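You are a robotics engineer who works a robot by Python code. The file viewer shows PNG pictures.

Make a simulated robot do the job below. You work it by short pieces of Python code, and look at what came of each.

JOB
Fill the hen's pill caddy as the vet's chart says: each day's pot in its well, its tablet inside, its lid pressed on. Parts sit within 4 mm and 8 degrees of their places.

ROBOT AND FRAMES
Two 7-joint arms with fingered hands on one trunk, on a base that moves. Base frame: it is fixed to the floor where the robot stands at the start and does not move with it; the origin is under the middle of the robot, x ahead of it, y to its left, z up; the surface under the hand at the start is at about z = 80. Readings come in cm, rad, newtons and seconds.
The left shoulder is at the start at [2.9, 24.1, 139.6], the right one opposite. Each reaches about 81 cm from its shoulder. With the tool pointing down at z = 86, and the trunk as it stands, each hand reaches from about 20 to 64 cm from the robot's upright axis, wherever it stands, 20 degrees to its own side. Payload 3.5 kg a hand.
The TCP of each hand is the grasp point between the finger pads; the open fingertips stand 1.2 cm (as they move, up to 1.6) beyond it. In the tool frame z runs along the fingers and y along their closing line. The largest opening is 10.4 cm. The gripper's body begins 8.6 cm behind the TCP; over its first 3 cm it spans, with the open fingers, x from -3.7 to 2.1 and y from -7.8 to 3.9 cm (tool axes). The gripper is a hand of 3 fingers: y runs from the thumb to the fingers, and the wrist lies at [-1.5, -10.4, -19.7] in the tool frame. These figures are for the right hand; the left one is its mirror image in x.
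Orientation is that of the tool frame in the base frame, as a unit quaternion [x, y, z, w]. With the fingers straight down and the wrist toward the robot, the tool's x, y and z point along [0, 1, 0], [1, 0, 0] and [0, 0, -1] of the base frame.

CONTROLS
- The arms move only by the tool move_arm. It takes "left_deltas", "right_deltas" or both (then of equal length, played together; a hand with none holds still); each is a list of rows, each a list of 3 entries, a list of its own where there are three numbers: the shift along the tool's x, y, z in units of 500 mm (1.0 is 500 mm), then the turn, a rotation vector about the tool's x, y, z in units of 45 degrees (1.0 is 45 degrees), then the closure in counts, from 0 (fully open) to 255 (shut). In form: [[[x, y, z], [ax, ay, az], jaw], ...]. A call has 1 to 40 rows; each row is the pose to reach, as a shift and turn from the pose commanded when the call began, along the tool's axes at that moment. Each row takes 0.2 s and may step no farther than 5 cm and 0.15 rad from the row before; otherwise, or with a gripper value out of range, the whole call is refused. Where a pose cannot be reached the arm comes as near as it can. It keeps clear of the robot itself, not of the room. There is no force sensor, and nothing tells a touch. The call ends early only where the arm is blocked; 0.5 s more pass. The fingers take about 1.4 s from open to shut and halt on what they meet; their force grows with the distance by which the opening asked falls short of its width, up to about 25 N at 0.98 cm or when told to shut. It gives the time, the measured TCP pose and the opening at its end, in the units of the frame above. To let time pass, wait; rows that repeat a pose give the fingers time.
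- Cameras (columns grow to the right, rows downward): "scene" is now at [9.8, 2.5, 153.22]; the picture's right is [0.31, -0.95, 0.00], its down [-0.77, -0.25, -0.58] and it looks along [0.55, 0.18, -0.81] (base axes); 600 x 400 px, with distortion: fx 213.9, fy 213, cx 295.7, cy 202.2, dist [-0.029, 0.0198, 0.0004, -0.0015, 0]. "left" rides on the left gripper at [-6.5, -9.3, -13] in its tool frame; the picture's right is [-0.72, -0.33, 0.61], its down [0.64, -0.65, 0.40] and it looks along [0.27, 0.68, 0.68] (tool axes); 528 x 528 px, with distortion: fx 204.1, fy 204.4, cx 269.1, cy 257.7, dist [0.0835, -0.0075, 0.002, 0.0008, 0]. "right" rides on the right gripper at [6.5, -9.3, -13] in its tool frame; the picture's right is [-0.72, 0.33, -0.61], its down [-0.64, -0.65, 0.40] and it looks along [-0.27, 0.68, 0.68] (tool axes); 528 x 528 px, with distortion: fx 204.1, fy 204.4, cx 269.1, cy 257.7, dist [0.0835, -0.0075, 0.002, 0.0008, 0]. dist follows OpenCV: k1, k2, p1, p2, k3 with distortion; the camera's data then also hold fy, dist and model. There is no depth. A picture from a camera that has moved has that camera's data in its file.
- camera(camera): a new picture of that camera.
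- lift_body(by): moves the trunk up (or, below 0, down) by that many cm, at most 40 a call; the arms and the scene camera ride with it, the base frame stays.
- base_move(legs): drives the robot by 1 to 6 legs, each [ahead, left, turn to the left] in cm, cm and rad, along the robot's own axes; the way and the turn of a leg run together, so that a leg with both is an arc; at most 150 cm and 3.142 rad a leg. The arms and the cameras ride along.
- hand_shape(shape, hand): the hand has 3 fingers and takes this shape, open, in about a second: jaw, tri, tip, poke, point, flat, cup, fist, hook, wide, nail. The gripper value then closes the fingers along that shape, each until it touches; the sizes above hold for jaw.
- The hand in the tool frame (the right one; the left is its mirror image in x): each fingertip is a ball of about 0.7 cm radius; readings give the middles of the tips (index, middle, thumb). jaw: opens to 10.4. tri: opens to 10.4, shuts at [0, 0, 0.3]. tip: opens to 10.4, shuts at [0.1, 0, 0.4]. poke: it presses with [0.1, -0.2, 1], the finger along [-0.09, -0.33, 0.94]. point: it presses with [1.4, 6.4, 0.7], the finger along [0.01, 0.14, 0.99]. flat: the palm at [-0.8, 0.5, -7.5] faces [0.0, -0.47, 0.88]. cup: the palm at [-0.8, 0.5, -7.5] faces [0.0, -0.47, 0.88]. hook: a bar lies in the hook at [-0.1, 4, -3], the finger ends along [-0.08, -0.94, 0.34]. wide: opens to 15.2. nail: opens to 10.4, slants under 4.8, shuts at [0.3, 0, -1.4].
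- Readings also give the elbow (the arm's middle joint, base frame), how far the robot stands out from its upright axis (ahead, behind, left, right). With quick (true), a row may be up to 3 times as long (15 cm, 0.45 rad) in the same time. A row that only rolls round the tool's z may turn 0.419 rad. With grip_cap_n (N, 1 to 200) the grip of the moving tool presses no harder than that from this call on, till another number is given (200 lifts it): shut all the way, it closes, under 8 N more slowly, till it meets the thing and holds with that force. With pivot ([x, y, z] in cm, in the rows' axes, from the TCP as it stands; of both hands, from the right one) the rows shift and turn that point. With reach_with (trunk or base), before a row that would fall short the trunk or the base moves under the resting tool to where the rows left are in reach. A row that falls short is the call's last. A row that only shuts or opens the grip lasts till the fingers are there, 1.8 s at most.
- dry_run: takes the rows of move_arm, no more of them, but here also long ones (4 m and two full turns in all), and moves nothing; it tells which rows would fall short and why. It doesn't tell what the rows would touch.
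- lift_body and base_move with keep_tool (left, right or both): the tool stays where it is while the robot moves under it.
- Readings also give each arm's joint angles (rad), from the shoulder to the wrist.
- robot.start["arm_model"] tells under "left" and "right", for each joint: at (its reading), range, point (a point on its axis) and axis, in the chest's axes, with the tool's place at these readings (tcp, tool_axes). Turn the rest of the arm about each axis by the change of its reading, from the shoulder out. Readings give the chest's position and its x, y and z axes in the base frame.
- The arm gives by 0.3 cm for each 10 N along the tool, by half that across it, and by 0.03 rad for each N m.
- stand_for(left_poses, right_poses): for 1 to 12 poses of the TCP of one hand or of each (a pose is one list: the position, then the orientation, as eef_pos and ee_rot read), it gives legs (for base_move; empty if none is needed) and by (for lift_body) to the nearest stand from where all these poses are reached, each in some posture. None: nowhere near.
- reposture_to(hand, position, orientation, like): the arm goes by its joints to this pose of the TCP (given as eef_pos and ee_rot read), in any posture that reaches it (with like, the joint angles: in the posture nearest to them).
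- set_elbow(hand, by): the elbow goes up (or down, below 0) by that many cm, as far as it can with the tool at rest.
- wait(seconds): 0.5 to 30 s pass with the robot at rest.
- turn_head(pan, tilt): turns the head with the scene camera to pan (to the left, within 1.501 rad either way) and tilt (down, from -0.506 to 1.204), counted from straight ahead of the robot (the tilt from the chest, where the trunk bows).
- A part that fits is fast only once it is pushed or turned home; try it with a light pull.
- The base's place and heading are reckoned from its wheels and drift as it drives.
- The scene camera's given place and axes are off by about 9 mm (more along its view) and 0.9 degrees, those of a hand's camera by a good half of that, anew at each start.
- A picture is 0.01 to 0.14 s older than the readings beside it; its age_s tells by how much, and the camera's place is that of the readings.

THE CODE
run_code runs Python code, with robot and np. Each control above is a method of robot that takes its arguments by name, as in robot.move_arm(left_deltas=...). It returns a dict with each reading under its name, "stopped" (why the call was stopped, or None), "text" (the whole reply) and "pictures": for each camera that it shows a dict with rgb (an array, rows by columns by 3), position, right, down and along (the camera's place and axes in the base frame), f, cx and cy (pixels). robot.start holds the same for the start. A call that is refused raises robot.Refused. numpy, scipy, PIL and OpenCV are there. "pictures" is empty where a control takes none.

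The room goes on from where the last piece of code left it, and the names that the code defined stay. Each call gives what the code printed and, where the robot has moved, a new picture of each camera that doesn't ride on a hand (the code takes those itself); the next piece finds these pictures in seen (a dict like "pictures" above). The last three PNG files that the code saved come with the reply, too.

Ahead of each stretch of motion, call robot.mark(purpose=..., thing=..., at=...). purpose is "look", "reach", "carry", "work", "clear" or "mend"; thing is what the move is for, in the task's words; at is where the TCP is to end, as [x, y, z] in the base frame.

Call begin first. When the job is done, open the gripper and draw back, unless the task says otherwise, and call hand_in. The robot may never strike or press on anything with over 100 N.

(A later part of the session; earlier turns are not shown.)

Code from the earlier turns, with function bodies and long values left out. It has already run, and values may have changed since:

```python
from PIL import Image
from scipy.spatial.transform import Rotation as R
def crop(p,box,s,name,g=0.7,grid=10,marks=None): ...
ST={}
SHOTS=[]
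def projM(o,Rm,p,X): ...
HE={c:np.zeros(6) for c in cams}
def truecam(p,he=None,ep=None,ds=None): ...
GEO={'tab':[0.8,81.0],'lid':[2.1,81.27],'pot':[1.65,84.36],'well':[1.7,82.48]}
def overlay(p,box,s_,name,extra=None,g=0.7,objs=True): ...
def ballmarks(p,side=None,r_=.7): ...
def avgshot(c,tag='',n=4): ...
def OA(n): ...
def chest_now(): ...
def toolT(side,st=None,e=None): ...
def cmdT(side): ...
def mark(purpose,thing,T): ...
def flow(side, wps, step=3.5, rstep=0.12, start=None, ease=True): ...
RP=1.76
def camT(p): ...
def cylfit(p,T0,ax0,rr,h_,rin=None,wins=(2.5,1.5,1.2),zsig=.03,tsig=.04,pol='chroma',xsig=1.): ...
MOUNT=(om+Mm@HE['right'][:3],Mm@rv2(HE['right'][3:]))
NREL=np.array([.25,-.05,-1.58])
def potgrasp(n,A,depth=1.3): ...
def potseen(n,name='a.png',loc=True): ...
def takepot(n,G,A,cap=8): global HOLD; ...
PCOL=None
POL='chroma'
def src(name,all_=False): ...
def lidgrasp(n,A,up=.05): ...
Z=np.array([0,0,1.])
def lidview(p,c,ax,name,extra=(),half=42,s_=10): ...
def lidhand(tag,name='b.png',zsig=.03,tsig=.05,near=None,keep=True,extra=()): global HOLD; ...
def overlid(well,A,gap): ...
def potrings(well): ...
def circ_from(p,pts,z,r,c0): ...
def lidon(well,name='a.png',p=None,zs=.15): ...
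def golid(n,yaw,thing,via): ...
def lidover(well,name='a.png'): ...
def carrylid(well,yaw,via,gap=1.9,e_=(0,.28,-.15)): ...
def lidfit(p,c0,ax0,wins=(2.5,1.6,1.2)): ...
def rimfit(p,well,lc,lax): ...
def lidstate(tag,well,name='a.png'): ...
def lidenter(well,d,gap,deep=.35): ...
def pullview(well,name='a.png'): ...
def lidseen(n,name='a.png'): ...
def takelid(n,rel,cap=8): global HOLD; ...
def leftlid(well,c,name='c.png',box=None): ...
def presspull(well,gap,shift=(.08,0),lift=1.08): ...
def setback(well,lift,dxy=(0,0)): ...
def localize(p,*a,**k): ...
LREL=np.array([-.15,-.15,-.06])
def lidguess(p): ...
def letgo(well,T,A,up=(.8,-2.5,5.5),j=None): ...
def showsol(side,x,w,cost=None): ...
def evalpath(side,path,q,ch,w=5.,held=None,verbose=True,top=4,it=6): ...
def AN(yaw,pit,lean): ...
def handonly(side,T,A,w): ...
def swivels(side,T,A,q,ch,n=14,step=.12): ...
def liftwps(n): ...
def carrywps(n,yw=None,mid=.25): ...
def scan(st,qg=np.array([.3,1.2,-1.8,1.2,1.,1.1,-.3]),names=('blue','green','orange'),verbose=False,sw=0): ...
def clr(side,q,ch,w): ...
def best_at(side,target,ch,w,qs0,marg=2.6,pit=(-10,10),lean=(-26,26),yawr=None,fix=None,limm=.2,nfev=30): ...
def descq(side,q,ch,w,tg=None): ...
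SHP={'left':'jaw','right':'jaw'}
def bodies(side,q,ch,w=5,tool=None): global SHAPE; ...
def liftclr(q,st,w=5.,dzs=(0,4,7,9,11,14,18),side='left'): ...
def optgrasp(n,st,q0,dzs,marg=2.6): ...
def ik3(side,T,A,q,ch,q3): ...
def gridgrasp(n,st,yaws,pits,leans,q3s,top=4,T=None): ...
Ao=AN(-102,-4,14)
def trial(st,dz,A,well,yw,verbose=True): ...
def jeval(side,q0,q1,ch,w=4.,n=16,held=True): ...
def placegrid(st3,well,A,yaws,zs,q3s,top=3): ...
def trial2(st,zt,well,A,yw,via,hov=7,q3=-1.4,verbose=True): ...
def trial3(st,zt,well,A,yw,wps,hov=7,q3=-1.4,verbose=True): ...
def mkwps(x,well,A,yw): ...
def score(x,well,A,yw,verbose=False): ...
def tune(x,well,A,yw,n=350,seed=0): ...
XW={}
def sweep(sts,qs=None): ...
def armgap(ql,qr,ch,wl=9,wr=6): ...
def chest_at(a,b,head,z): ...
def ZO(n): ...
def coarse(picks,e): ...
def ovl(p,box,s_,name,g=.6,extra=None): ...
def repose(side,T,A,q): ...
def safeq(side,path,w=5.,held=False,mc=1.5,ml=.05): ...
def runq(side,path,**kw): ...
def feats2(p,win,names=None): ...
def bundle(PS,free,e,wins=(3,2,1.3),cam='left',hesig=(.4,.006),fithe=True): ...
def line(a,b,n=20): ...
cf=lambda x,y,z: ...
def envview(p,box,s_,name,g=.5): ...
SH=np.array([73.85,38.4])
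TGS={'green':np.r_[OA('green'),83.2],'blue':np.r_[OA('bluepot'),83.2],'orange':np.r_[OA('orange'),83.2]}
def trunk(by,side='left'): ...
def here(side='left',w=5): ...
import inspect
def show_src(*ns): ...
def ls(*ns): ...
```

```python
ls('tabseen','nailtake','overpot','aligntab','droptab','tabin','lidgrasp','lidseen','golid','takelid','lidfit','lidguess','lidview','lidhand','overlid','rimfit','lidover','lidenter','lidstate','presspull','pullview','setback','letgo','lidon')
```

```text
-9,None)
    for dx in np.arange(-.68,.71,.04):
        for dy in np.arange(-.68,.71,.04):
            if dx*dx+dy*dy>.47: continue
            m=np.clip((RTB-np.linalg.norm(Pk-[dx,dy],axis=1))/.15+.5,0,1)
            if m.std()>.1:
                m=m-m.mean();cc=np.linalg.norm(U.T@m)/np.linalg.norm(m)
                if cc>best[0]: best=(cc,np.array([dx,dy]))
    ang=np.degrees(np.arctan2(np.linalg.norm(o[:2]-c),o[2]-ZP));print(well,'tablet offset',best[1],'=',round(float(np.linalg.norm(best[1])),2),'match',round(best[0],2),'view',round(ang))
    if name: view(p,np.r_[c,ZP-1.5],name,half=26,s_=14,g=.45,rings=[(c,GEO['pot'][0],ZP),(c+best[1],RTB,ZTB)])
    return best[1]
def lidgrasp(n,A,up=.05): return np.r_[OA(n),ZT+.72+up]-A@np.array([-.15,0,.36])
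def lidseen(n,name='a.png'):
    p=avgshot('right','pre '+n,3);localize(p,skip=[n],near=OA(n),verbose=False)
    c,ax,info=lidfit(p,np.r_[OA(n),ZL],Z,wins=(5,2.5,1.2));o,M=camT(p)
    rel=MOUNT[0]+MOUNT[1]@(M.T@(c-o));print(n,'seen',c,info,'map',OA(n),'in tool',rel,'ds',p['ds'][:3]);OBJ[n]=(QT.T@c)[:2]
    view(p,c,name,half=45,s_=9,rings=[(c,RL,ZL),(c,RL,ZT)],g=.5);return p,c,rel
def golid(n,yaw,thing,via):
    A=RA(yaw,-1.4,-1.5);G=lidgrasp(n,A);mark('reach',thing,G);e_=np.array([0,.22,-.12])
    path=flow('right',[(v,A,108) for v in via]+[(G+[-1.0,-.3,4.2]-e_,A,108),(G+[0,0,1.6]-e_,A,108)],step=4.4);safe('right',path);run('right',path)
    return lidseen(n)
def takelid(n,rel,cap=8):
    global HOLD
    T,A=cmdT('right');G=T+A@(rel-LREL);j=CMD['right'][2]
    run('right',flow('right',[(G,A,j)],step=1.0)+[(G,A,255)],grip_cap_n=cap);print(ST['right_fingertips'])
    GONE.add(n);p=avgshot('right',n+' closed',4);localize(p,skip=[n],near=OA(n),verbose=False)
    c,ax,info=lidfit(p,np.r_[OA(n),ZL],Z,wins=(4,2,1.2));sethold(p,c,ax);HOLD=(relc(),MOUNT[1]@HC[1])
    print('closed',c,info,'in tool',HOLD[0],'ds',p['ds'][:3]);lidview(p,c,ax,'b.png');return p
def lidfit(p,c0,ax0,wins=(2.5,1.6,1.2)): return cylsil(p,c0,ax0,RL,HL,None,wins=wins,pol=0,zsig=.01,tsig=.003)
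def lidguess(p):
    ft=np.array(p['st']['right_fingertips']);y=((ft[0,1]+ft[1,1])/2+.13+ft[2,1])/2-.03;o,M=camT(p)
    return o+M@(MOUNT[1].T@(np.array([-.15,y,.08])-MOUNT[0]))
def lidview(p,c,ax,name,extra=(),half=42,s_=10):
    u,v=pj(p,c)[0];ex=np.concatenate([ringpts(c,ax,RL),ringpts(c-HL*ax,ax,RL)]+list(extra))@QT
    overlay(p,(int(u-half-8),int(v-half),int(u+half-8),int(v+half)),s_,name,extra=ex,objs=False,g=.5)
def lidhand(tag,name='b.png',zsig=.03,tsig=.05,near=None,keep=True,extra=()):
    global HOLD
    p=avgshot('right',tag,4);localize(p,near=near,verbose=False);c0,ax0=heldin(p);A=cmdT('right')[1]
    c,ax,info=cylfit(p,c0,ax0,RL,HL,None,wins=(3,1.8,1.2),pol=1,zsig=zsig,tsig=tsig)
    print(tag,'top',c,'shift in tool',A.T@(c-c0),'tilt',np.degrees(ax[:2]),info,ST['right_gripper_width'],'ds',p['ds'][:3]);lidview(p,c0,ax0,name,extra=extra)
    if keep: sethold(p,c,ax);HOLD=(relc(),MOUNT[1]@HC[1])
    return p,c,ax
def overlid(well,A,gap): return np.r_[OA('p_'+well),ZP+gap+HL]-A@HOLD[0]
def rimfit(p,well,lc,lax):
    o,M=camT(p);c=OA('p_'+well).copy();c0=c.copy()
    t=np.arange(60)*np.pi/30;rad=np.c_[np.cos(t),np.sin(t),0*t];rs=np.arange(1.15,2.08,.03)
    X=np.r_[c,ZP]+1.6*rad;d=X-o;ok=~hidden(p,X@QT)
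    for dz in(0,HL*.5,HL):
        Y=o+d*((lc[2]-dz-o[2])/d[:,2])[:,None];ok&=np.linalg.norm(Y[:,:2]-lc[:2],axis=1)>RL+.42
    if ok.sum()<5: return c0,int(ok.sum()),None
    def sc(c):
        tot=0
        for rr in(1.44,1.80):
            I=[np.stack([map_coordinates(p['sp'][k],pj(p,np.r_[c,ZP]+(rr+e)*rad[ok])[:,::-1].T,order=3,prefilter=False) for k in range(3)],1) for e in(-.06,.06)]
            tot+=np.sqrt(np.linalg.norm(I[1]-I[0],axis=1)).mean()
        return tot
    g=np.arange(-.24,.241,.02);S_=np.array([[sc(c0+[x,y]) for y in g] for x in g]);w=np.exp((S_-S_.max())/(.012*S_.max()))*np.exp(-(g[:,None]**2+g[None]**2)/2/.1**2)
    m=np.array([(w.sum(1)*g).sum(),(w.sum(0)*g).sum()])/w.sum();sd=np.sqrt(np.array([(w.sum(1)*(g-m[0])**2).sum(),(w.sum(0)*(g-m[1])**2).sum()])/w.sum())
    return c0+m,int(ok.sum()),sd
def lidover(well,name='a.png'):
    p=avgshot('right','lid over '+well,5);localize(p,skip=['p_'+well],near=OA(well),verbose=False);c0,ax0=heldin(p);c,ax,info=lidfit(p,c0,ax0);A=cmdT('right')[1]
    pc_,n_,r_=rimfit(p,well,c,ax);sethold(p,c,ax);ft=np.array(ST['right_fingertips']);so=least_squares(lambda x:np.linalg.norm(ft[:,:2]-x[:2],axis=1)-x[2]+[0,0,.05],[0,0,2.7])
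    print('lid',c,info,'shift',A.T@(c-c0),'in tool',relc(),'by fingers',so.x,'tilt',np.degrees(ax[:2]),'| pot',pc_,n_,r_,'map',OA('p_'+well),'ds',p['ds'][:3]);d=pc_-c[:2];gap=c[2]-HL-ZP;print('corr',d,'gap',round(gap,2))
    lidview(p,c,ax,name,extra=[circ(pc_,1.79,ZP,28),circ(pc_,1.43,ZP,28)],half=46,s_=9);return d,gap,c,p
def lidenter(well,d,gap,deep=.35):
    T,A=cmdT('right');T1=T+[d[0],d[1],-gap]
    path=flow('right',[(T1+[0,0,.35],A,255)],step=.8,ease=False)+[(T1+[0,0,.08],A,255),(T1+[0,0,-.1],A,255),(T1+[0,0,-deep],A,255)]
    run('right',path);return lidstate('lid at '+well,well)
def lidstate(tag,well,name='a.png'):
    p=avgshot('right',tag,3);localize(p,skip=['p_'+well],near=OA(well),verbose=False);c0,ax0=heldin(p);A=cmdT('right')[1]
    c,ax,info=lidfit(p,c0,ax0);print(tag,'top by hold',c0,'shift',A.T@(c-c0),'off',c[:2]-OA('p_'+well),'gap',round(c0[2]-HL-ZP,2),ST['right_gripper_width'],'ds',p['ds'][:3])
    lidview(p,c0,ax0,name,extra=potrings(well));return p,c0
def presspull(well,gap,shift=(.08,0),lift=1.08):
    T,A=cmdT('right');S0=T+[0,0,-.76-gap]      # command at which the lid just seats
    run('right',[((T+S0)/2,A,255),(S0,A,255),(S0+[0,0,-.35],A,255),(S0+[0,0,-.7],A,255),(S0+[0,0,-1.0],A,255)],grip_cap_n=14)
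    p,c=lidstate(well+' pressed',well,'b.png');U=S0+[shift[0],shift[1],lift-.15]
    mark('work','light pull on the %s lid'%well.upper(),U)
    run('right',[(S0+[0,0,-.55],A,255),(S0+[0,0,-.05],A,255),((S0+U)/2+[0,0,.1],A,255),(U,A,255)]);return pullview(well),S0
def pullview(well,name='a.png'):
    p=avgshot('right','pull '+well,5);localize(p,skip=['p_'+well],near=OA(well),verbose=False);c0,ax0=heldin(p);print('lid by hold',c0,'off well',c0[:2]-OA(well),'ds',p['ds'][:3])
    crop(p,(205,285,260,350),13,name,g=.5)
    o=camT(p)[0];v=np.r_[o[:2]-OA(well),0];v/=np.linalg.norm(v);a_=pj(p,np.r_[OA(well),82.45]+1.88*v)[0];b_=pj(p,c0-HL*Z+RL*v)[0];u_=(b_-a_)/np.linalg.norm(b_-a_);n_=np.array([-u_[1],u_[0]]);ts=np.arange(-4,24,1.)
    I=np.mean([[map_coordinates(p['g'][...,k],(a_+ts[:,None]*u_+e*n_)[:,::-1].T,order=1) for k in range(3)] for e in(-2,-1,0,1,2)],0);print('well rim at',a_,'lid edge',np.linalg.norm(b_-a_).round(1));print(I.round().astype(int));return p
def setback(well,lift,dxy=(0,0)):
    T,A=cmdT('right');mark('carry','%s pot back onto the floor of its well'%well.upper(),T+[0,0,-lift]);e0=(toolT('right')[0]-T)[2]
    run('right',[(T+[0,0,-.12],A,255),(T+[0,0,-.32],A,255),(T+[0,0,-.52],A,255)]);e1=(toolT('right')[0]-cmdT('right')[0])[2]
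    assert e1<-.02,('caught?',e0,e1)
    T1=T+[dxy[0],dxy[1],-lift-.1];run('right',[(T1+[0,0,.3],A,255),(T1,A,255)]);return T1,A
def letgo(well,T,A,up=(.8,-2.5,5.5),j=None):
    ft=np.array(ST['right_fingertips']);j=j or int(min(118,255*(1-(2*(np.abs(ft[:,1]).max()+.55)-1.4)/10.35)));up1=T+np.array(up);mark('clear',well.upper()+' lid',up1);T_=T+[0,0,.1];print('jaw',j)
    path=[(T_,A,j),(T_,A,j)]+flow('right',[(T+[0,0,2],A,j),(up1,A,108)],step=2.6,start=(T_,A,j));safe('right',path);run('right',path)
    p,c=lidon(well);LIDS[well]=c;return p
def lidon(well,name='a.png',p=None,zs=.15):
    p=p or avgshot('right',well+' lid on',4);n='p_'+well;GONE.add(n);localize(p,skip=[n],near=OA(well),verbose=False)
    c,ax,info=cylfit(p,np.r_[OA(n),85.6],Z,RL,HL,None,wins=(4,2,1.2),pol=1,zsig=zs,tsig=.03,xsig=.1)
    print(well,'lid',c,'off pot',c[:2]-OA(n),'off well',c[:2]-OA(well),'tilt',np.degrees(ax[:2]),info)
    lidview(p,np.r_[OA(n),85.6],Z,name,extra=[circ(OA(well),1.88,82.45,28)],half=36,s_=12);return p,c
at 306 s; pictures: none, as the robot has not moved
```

```python
ls('tabseen','nailtake','overpot','aligntab','droptab','tabin','hidden','ballmarks','cylsil','mkwps','dry','safe','potrings','pj','nudge','pointA','tipT','tipnow')
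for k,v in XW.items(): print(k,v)
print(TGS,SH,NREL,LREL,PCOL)
```

```text
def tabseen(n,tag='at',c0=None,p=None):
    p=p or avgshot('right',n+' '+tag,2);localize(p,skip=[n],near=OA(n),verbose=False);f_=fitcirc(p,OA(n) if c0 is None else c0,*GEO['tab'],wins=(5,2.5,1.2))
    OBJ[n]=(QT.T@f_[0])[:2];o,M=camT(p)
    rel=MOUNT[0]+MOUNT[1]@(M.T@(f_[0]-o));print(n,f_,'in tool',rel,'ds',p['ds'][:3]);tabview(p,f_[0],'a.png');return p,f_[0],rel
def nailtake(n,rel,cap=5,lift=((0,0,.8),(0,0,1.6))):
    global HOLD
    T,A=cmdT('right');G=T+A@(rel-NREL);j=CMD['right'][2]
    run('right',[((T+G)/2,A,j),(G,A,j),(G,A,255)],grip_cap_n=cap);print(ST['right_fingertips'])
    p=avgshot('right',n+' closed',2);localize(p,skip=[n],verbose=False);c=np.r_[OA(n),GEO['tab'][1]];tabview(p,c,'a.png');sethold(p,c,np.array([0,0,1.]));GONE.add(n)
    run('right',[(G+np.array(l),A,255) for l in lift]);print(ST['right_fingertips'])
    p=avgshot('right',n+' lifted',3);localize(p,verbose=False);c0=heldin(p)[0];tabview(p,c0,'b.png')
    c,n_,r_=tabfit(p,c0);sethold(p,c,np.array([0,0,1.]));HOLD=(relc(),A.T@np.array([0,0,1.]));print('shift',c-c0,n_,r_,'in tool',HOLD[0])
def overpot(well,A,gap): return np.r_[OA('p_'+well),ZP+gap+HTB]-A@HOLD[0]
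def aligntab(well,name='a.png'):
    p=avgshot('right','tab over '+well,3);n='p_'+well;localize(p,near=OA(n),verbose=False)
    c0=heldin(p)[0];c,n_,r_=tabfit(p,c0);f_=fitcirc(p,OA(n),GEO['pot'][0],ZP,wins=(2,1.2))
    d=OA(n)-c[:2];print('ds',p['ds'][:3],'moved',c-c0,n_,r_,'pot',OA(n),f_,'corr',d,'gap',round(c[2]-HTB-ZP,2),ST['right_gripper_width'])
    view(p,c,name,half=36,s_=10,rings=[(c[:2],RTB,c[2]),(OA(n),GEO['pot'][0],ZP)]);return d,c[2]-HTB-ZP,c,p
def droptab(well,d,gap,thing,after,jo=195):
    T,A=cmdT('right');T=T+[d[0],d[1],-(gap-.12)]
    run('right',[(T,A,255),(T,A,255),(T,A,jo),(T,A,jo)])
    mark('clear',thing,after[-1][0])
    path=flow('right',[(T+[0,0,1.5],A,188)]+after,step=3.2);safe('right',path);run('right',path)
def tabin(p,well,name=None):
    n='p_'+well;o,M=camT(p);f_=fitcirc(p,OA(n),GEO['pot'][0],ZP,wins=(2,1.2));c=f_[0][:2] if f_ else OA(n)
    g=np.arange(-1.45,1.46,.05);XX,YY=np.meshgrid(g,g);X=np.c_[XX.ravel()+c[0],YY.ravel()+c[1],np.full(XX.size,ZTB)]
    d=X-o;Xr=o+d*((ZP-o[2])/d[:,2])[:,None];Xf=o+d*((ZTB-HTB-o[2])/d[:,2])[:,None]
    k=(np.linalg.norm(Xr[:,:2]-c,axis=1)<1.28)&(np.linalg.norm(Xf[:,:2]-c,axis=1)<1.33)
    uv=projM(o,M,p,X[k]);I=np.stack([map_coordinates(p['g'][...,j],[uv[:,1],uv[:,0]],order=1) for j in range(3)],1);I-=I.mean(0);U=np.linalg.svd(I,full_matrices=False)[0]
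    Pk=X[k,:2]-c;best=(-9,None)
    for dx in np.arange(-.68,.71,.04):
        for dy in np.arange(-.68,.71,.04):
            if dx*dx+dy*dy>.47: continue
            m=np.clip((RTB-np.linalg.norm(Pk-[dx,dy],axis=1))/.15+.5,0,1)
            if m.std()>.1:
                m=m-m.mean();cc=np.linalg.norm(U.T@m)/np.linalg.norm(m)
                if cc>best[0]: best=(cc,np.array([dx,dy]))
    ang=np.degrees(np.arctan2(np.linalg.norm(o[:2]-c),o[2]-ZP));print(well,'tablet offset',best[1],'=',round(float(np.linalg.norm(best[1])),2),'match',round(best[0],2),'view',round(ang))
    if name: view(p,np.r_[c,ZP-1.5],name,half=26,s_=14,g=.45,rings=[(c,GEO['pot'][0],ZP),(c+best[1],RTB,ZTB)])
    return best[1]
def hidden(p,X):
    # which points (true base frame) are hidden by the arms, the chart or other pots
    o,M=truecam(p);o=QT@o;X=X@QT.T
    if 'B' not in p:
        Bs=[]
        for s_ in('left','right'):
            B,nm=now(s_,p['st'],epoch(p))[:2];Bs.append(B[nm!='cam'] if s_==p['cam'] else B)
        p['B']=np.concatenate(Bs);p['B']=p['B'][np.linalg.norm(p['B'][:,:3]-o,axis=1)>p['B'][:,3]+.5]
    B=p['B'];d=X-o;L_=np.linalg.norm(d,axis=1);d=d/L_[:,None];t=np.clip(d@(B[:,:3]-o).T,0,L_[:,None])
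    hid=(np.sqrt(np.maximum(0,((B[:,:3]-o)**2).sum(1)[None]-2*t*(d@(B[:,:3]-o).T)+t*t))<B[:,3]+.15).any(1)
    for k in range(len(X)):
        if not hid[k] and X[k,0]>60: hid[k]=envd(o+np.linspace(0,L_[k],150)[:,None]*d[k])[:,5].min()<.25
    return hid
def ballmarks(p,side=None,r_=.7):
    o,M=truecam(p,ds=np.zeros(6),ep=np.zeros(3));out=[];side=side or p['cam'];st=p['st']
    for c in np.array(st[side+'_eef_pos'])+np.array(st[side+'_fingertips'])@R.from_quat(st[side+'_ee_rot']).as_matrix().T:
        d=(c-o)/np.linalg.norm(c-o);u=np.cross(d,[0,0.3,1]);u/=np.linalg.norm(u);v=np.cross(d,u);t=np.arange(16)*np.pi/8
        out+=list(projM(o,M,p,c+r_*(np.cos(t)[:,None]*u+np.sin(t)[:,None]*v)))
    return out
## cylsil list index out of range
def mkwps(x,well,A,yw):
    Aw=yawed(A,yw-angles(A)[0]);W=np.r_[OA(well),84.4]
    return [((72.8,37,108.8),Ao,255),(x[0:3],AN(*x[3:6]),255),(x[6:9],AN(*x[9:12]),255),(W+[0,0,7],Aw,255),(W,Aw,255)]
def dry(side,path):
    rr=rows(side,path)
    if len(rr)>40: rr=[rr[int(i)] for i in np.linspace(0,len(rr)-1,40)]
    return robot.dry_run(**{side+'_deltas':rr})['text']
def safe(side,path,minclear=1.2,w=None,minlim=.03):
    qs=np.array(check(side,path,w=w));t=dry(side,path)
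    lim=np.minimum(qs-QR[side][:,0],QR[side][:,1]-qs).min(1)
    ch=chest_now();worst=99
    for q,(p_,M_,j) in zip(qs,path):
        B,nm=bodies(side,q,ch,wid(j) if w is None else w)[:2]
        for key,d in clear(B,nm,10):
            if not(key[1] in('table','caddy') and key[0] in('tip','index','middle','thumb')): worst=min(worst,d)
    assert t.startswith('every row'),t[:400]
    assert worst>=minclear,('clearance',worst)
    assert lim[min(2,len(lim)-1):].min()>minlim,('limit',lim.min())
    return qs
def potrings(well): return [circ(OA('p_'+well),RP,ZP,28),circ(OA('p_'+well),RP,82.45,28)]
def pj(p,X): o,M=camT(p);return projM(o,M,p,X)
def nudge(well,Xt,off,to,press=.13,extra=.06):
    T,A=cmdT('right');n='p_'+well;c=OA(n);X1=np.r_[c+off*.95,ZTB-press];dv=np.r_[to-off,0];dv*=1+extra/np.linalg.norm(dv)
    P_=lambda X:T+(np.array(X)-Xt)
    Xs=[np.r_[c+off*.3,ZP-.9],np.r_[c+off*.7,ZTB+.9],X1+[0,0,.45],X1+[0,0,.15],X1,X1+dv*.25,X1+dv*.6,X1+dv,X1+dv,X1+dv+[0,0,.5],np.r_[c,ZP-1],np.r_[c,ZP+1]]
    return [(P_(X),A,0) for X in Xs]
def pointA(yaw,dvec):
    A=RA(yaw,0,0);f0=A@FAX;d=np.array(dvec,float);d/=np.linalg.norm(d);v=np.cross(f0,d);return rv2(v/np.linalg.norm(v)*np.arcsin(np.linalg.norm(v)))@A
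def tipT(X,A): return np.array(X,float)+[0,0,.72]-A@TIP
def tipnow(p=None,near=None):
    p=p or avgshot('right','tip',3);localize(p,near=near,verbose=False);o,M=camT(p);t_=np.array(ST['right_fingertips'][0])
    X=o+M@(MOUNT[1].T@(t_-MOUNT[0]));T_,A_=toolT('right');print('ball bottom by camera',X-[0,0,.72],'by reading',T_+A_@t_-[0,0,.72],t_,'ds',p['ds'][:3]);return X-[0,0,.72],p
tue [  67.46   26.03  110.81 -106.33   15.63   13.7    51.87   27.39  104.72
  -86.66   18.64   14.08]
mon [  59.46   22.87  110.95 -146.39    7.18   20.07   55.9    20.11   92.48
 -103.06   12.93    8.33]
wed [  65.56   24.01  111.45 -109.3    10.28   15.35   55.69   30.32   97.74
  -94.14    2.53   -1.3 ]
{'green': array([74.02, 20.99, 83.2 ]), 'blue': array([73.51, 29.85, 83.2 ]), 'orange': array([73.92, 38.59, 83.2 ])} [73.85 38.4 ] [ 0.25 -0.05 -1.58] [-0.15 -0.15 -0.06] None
at 306 s; pictures: none, as the robot has not moved
```

```python
p=avgshot('left','in shaft',3)
overlay(p,(0,0,528,528),2,'a.png')
ps=avgshot('scene','in shaft',1)
print(ST['left_joint angles'],toolT('left'),chest_now())
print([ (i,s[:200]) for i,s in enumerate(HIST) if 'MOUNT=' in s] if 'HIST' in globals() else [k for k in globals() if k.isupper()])
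```

```text
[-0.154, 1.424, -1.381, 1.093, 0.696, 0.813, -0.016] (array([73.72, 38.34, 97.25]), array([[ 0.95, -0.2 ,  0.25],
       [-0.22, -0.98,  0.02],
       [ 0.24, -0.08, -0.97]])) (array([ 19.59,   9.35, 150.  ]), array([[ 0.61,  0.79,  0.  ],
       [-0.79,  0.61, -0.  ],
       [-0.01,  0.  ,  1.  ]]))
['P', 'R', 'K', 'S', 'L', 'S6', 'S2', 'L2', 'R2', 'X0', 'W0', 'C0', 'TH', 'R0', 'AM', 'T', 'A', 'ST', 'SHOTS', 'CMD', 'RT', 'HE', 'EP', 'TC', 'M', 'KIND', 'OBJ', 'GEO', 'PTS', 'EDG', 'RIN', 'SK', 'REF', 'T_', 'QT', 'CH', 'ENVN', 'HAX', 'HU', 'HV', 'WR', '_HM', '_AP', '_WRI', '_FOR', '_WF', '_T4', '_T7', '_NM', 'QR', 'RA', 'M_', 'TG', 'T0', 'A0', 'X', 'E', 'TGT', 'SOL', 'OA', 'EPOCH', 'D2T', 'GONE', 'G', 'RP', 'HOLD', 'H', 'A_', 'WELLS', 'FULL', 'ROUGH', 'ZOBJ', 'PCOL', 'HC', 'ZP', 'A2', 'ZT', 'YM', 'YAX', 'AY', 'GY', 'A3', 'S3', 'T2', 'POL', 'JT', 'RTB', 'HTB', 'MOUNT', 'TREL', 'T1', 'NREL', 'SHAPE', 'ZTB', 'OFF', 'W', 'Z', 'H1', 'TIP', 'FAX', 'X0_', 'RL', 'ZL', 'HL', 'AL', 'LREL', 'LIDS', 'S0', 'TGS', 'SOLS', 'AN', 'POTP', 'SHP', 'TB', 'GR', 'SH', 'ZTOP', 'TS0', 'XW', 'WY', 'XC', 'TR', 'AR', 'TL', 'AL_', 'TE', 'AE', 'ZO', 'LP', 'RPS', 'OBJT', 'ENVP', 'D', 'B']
at 306 s; pictures: a.png
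```

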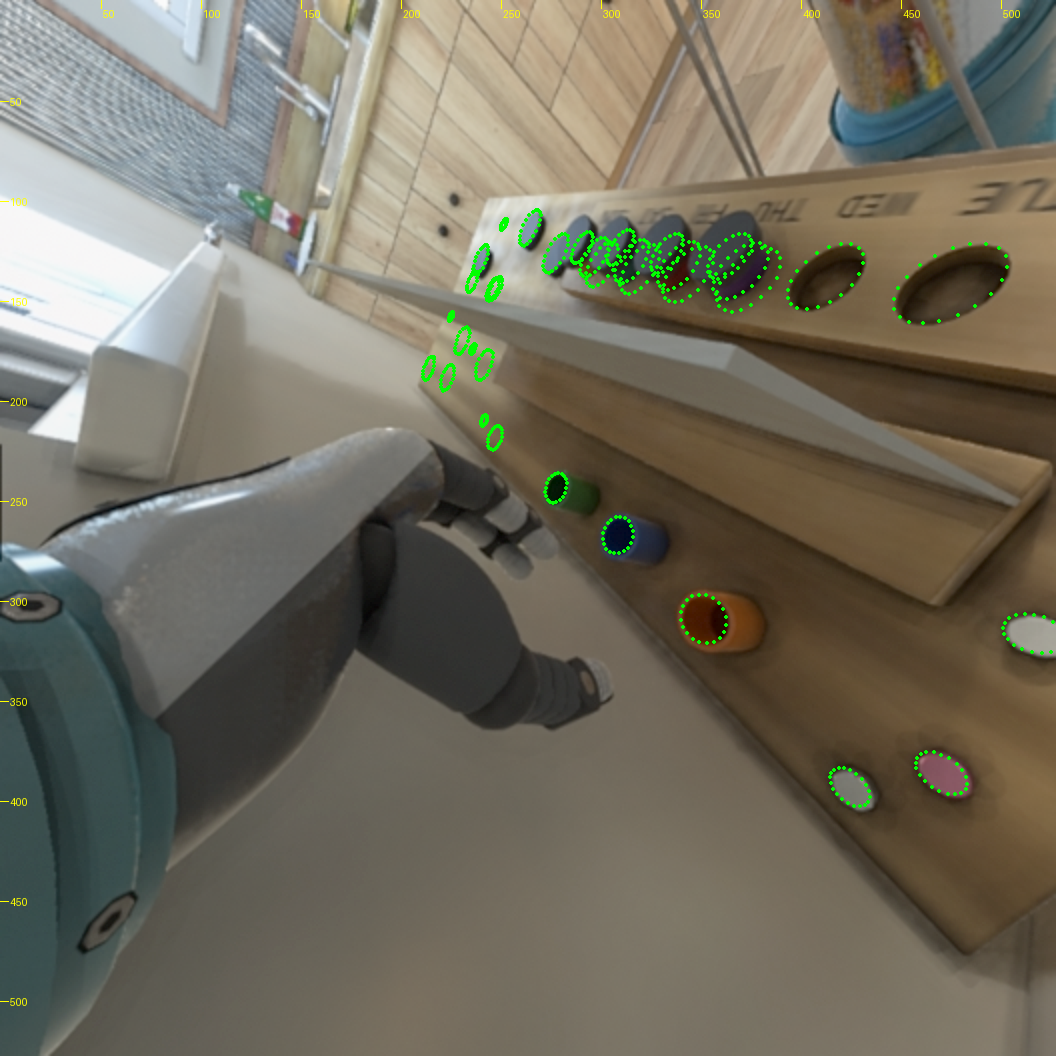

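```python
MOUNTS={'right':MOUNT}
o,M=truecam(p,ds=np.zeros(6),ep=np.zeros(3));st=p['st'];A_=R.from_quat(st['left_ee_rot']).as_matrix();MOUNTS['left']=(A_.T@(o-np.array(st['left_eef_pos'])),A_.T@M);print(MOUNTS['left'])
SRC0={}
for n in ['potgrasp','potseen','takepot','inhand','overwell','alignpot','enter','potpose','seat','tabseen','nailtake','overpot','aligntab','droptab','nudge','tipnow']:
    SRC0[n]=src(n)[-1][1]
NREL0=NREL.copy()
def useside(s_):
    global MOUNT,SIDE,NREL
    SIDE=s_;MOUNT=MOUNTS[s_];NREL=NREL0*([1,1,1] if s_=='right' else [-1,1,1])
    for n,t in SRC0.items():
        if s_=='left': t=t.replace("'right'","'left'").replace("'right_","'left_").replace('[-.12,0,.37]','[.12,0,.37]').replace('(205,265,305,350)','(233,265,333,350)')
        exec(t,globals())
useside('left')
crop(p,(240,235,330,375),7,'a.png',marks=ballmarks(p),g=.6)
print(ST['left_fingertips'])
ls('localize','_loc')
```

```text
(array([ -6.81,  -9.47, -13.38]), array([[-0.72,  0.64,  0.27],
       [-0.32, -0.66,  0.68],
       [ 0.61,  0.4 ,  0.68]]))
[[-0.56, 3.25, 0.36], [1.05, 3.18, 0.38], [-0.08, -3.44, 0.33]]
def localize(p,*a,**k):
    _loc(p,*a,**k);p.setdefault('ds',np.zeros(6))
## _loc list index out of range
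at 306 s; pictures: a.png
```

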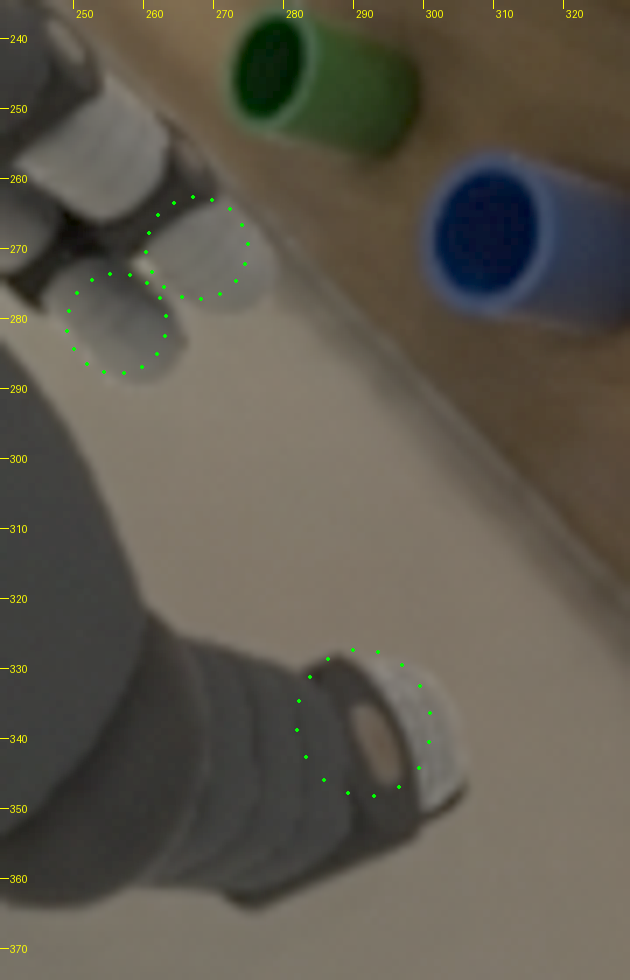

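```python
c_=[(i,s.get('tag'),s['st']['right_gripper_width'],s['st']['right_fingertips']) for i,s in enumerate(SHOTS) if s['cam']=='right' and abs(s['st']['right_gripper_width']-ST['left_gripper_width'])<.12]
print(ST['left_gripper_width']);print(*c_[:30],sep='\n')
```

```text
5.0
(22, 'fri placed', 4.91, [[0.69, 3.18, 0.4], [-1.12, 3.17, 0.4], [0.0, -3.32, 0.26]])
(23, 'pre purple', 4.94, [[0.69, 3.18, 0.4], [-1.12, 3.17, 0.4], [0.0, -3.32, 0.26]])
(27, 'thu placed', 4.99, [[0.57, 3.28, 0.37], [-1.12, 3.28, 0.37], [-0.09, -3.41, 0.44]])
(28, 'pre yellow', 4.99, [[0.57, 3.28, 0.37], [-1.12, 3.28, 0.37], [-0.09, -3.41, 0.44]])
(36, 'lying', 4.94, [[0.61, 3.37, 0.39], [-1.2, 3.36, 0.44], [0.05, -3.41, 0.26]])
(38, 'y at', 5.09, [[0.67, 3.39, 0.38], [-1.2, 3.36, 0.44], [0.05, -3.41, 0.26]])
(51, 'sun placed', 5.0, [[0.59, 3.16, 0.44], [-1.11, 3.23, 0.44], [0.02, -3.4, 0.35]])
at 306 s; pictures: none, as the robot has not moved
```

```python
pr_=SHOTS[27]
crop(pr_,(208,235,298,375),7,'b.png',marks=ballmarks(pr_),g=.6)
im=Image.open('b.png').transpose(Image.FLIP_LEFT_RIGHT);a_=Image.open('a.png');c_=Image.new('RGB',(1260,980));c_.paste(a_,(0,0));c_.paste(im,(630,0));c_.save('c.png')
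print(HE['left'],HE['right'])
import os;os.remove('b.png')
```

```text
[ 0.03 -0.51 -0.42 -0.   -0.   -0.  ] [ 0.07 -0.02  0.67  0.01  0.   -0.  ]
at 306 s; pictures: c.png
```

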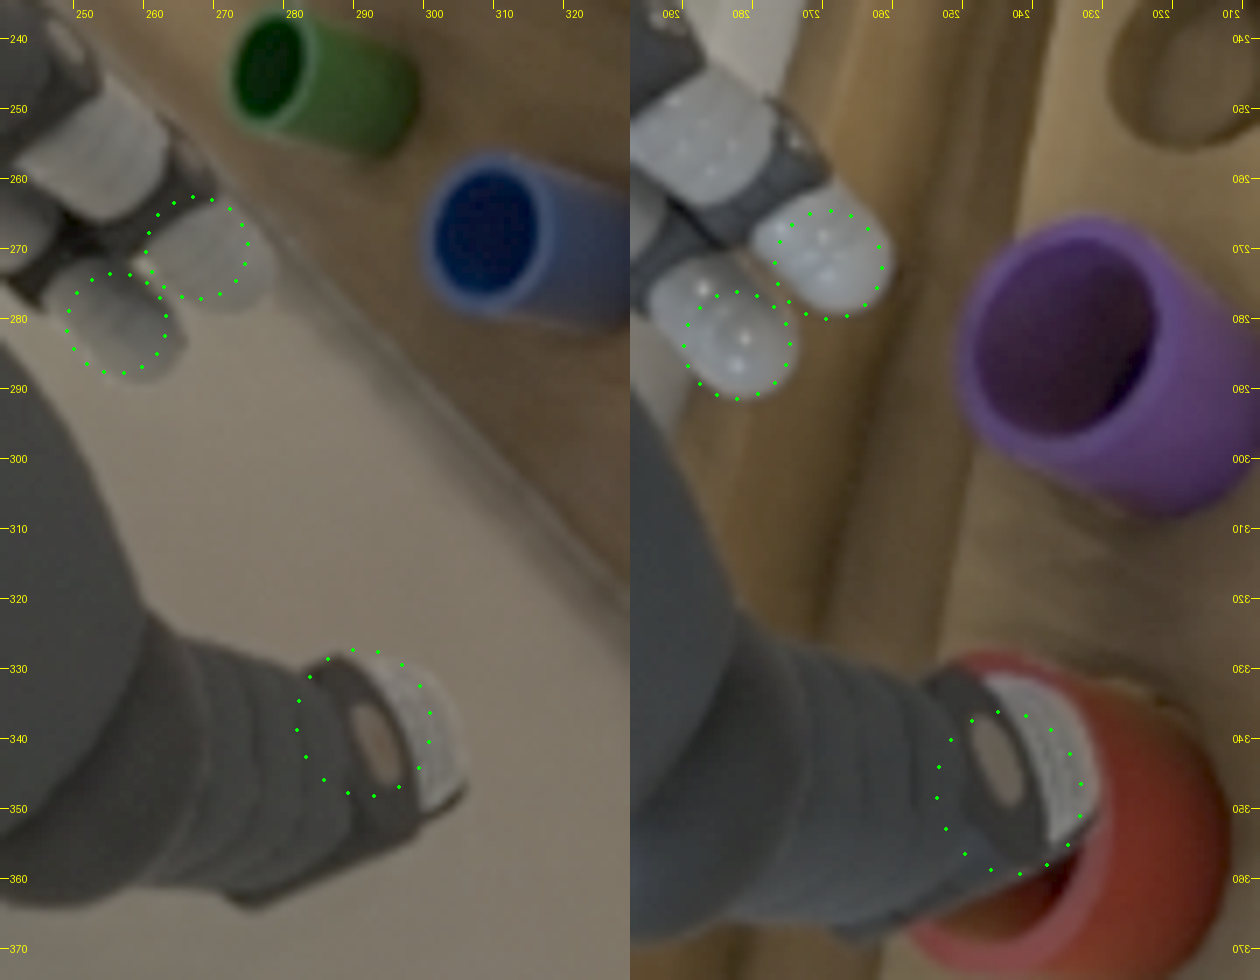

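```python
def mountof(s):
    o,M=truecam(s,ds=np.zeros(6),ep=np.zeros(3));st=s['st'];c=s['cam'];A_=R.from_quat(st[c+'_ee_rot']).as_matrix();return A_.T@(o-np.array(st[c+'_eef_pos'])),A_.T@M
for c in('left','right'):
    ms=[mountof(s) for s in SHOTS if s['cam']==c];P_=np.array([m[0] for m in ms]);print(c,len(ms),np.median(P_,0),P_.std(0))
    if c=='left': print(P_)
def tipmarks(p,mt,r_=.7):
    out=[]
    for c in np.array(p['st'][p['cam']+'_fingertips']):
        d=(c-mt[0])/np.linalg.norm(c-mt[0]);u=np.cross(d,[0,0.3,1]);u/=np.linalg.norm(u);v=np.cross(d,u);t=np.arange(16)*np.pi/8
        out+=list(projM(mt[0],mt[1],p,c+r_*(np.cos(t)[:,None]*u+np.sin(t)[:,None]*v)))
    return out
ms=[mountof(s) for s in SHOTS if s['cam']=='left'];Mn=np.array([[-0.72,-0.33,0.61],[0.64,-0.65,0.40],[0.27,0.68,0.68]]).T
MOUNTS['left']=(np.array([-6.5,-9.3,-13])+Mn@HE['left'][:3],R.from_matrix([m[1] for m in ms]).mean().as_matrix());useside('left');print(MOUNT)
crop(p,(240,235,330,375),7,'a.png',marks=tipmarks(p,MOUNTS['left']),g=.6)
crop(pr_,(208,235,298,375),7,'b.png',marks=tipmarks(pr_,MOUNTS['right']),g=.6)
im=Image.open('b.png').transpose(Image.FLIP_LEFT_RIGHT);a_=Image.open('a.png');c_=Image.new('RGB',(1260,980));c_.paste(a_,(0,0));c_.paste(im,(630,0));c_.save('c.png');os.remove('a.png');os.remove('b.png')
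```

```text
left 28 [ -6.91  -9.07 -13.36] [0.05 0.15 0.03]
[[ -6.83  -9.37 -13.25]
 [ -6.77  -9.17 -13.35]
 [ -6.83  -9.26 -13.28]
 [ -6.94  -9.06 -13.37]
 [ -6.93  -9.05 -13.35]
 [ -6.91  -9.06 -13.36]
 [ -6.91  -9.06 -13.36]
 [ -6.92  -9.07 -13.36]
 [ -6.91  -9.06 -13.37]
 [ -6.91  -9.06 -13.37]
 [ -6.92  -9.07 -13.37]
 [ -6.92  -9.07 -13.37]
 [ -6.91  -9.08 -13.37]
 [ -6.9   -9.07 -13.37]
 [ -6.92  -9.07 -13.36]
 [ -6.92  -9.07 -13.37]
 [ -6.9   -9.07 -13.36]
 [ -6.91  -9.06 -13.37]
 [ -6.9   -9.05 -13.38]
 [ -6.89  -9.09 -13.36]
 [ -6.92  -9.07 -13.36]
 [ -6.91  -9.06 -13.37]
 [ -7.    -9.2  -13.35]
 [ -6.77  -9.42 -13.31]
 [ -6.85  -9.31 -13.32]
 [ -6.98  -9.48 -13.33]
 [ -6.81  -9.47 -13.38]
 [ -6.81  -9.47 -13.38]]
right 141 [  6.31  -8.79 -12.61] [0.09 0.09 0.08]
(array([ -6.96,  -9.26, -13.47]), array([[-0.72,  0.64,  0.27],
       [-0.32, -0.66,  0.68],
       [ 0.61,  0.41,  0.68]]))
at 306 s; pictures: c.png
```

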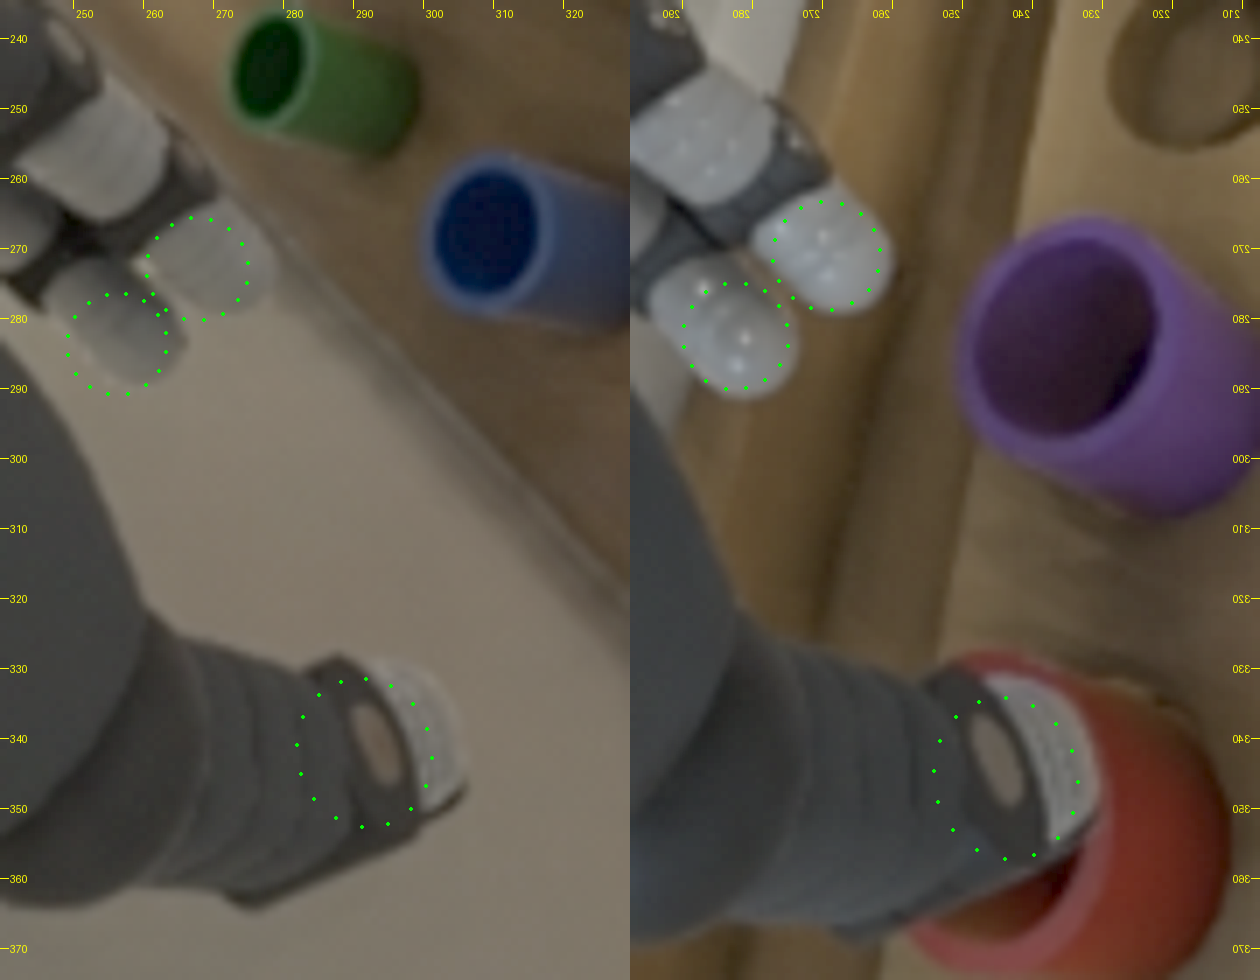

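```python
mt=MOUNTS['left'];MOUNTS['left']=(mt[0]+mt[1]@np.array([-.2,0,.2]),mt[1]);useside('left')
localize(p,near=OA('orange'),verbose=False);print(p['ds'])
G=potgrasp('orange',Ao);print('grasp',G,'now',toolT('left')[0])
mark('reach','orange pot',G)
trunk(-11);here();here('right')
p,X=potseen('orange');localize(p,near=OA('orange'),verbose=False);print(p['ds'])
overlay(p,(0,0,528,528),2,'b.png')
```

```text
[ 0.02 -0.08  0.05 -0.    0.   -0.  ]
grasp [73.72 38.61 83.18] now [73.72 38.34 97.25]
trunk 1.9 s moved [  0.08  -0.01 -10.97] rot [-0.11  0.02 -0.01] at [73.8  38.33 86.28] q [-0.42  1.41 -1.04  1.09  0.61  0.8   0.01] el [ 62.2  41.2 131.9] chest [ 20.11   8.52 139.1 ]
[('wrist-wall', 3.1), ('cam-lwall', 3.4), ('cam-chart', 3.4), ('wrist-lwall', 3.4), ('wrist-chart', 3.5), ('flange-wall', 3.7)]
[('index-sill', 23.7), ('index-chart', 24.2), ('tip-chart', 24.4), ('middle-sill', 24.8), ('tip-sill', 25.2), ('middle-chart', 25.9)]
orange seen (array([73.68, 38.95, 84.16]), 48, 0.2) map [73.92 38.59] top in cmd coords [73.7  38.58 84.43]
[ 0.07 -0.07  0.28 -0.   -0.    0.  ]
at 308 s; pictures: scene, a.png, b.png
```

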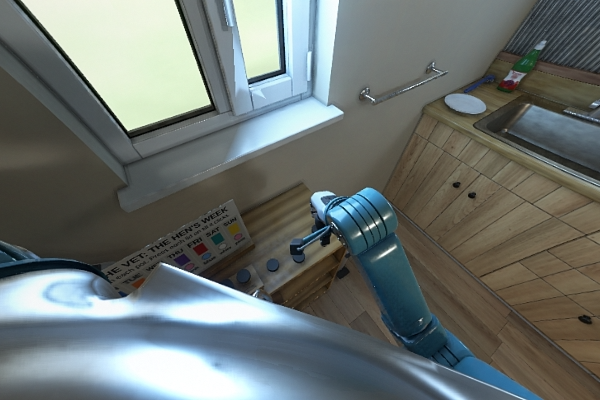

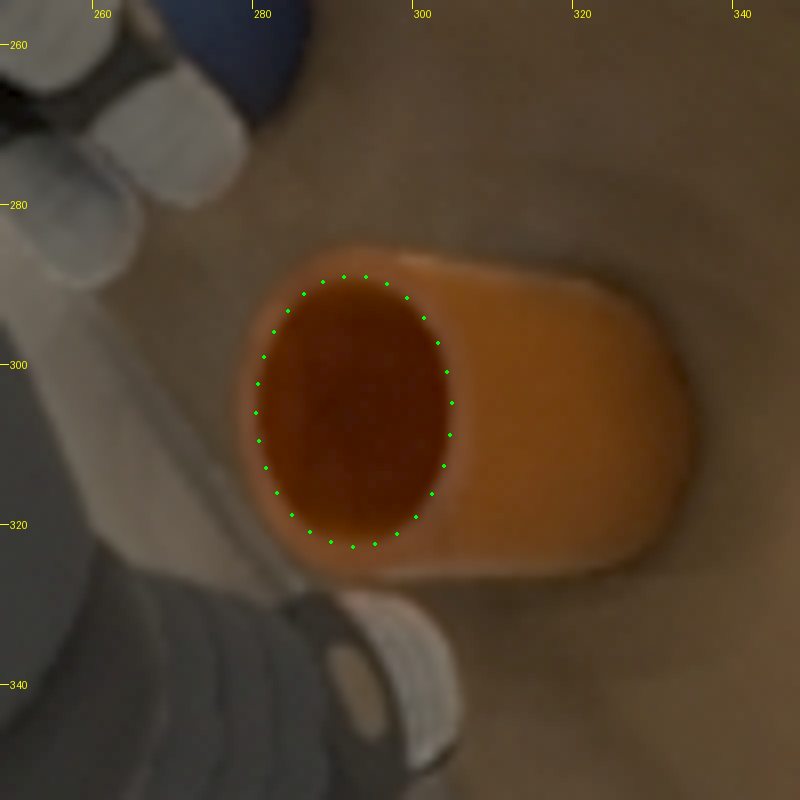

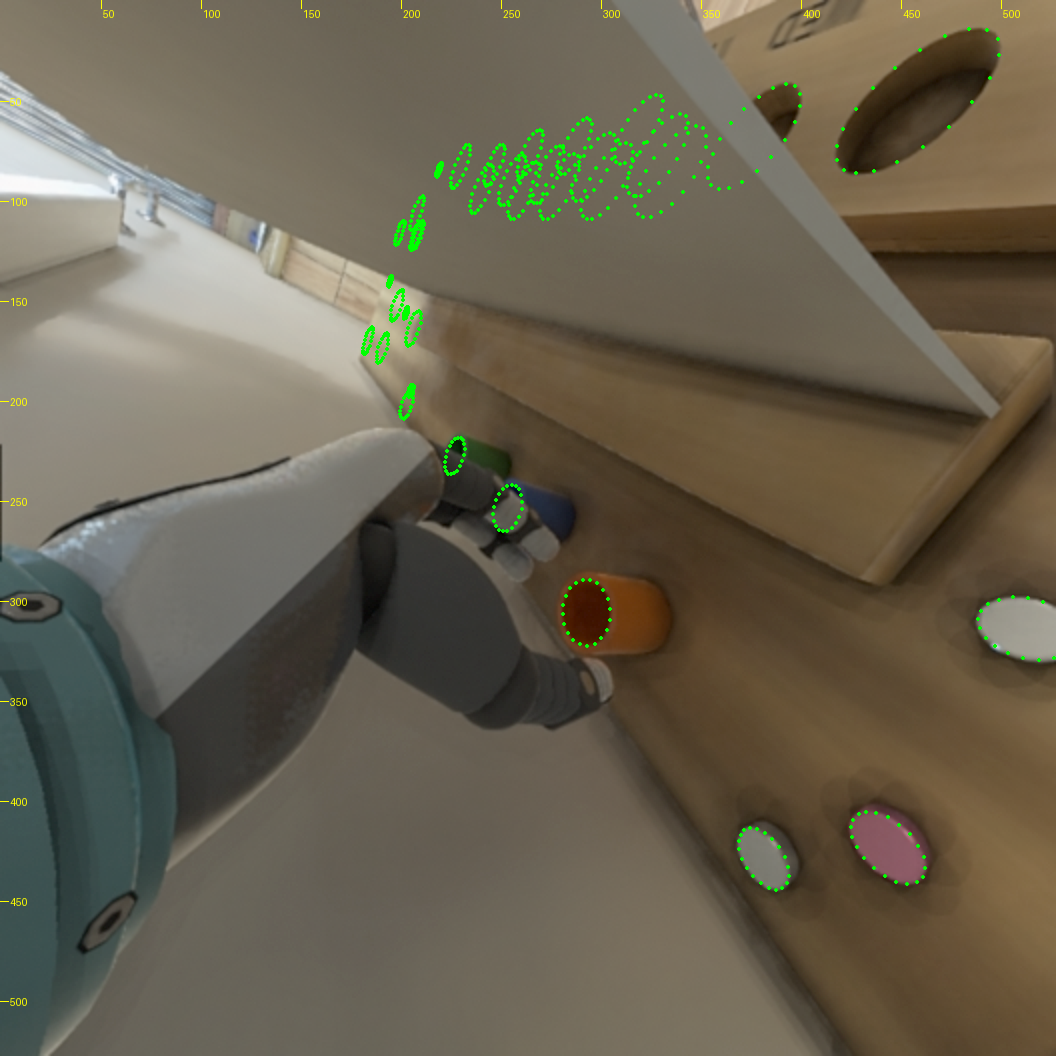

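```python
def potrel(n,p):
    localize(p,near=OA(n),verbose=False);c,ax,info=cylfit(p,np.r_[OA(n),GEO['pot'][1]],Z,RP,4.0,GEO['pot'][0],wins=(3,2,1.2),zsig=.01,tsig=.005);o,M=camT(p)
    rel=MOUNT[0]+MOUNT[1]@(M.T@(c-o));T,A=cmdT(SIDE);print(n,c,info,'ds',p['ds'][:3],'rel',rel,'top in cmd coords',T+A@rel);return T+A@rel
X=potrel('orange',p)
T,A=cmdT('left');G=X-[0,0,1.3]-Ao@np.array([.12,0,.37]);print(G,T)
r=safeq('left',flow('left',[(G,Ao,130)],step=1.4))
```

```text
orange [73.91 38.59 84.15] {1: (18, -0.03), 2: (14, 0.45), 3: (18, 0.82), 4: (48, -0.07)} ds [ 0.07 -0.07  0.28] rel [-0.46  0.12  2.11] top in cmd coords [73.87 38.35 84.12]
[73.66 38.37 83.15] [73.8  38.33 86.28]
4 [('forearm-chart', (2.9, 3)), ('wrist-wall', (3.1, 0)), ('wrist-lwall', (3.1, 3)), ('wrist-chart', (3.2, 1))] lim 0.74 (1, 0) q6 0.81 self 18.9 ik 0.0 dq 0.06 q [-0.33  1.27 -1.06  0.91  0.48  0.83  0.09] el [ 61.  41. 128.]
at 308 s; pictures: scene
```

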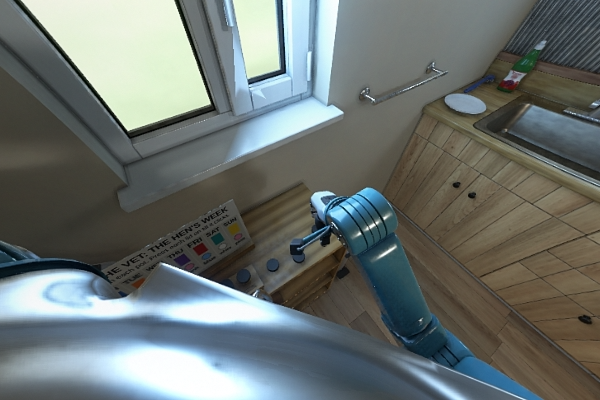

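```python
mark('reach','orange pot',G)
p=takepot('orange',G,Ao);print(ST['left_joint angles'])
```

```text
t 310.1 at [73.6  38.4  83.13] err [-0.06  0.03 -0.02] rot [-0.23  0.24  0.13] w 2.87 el [ 61.   40.7 127.8] chest 139.09
pot [73.74 39.12 84.15] map [73.92 38.59] tilt [-1.47 -0.52] {1: (9, -0.19), 2: (11, 0.03), 3: (10, 0.36), 4: (22, 0.05)} in tool [ 0.41 -0.51 -1.09] by tcp reading [ 0.21 -0.8  -0.95] [[-0.65, 1.8, 0.39], [1.09, 2.04, 0.42], [-0.02, -2.65, 0.33]]
[-0.321, 1.267, -1.061, 0.902, 0.468, 0.836, 0.101]
at 310 s; pictures: scene, b.png
```

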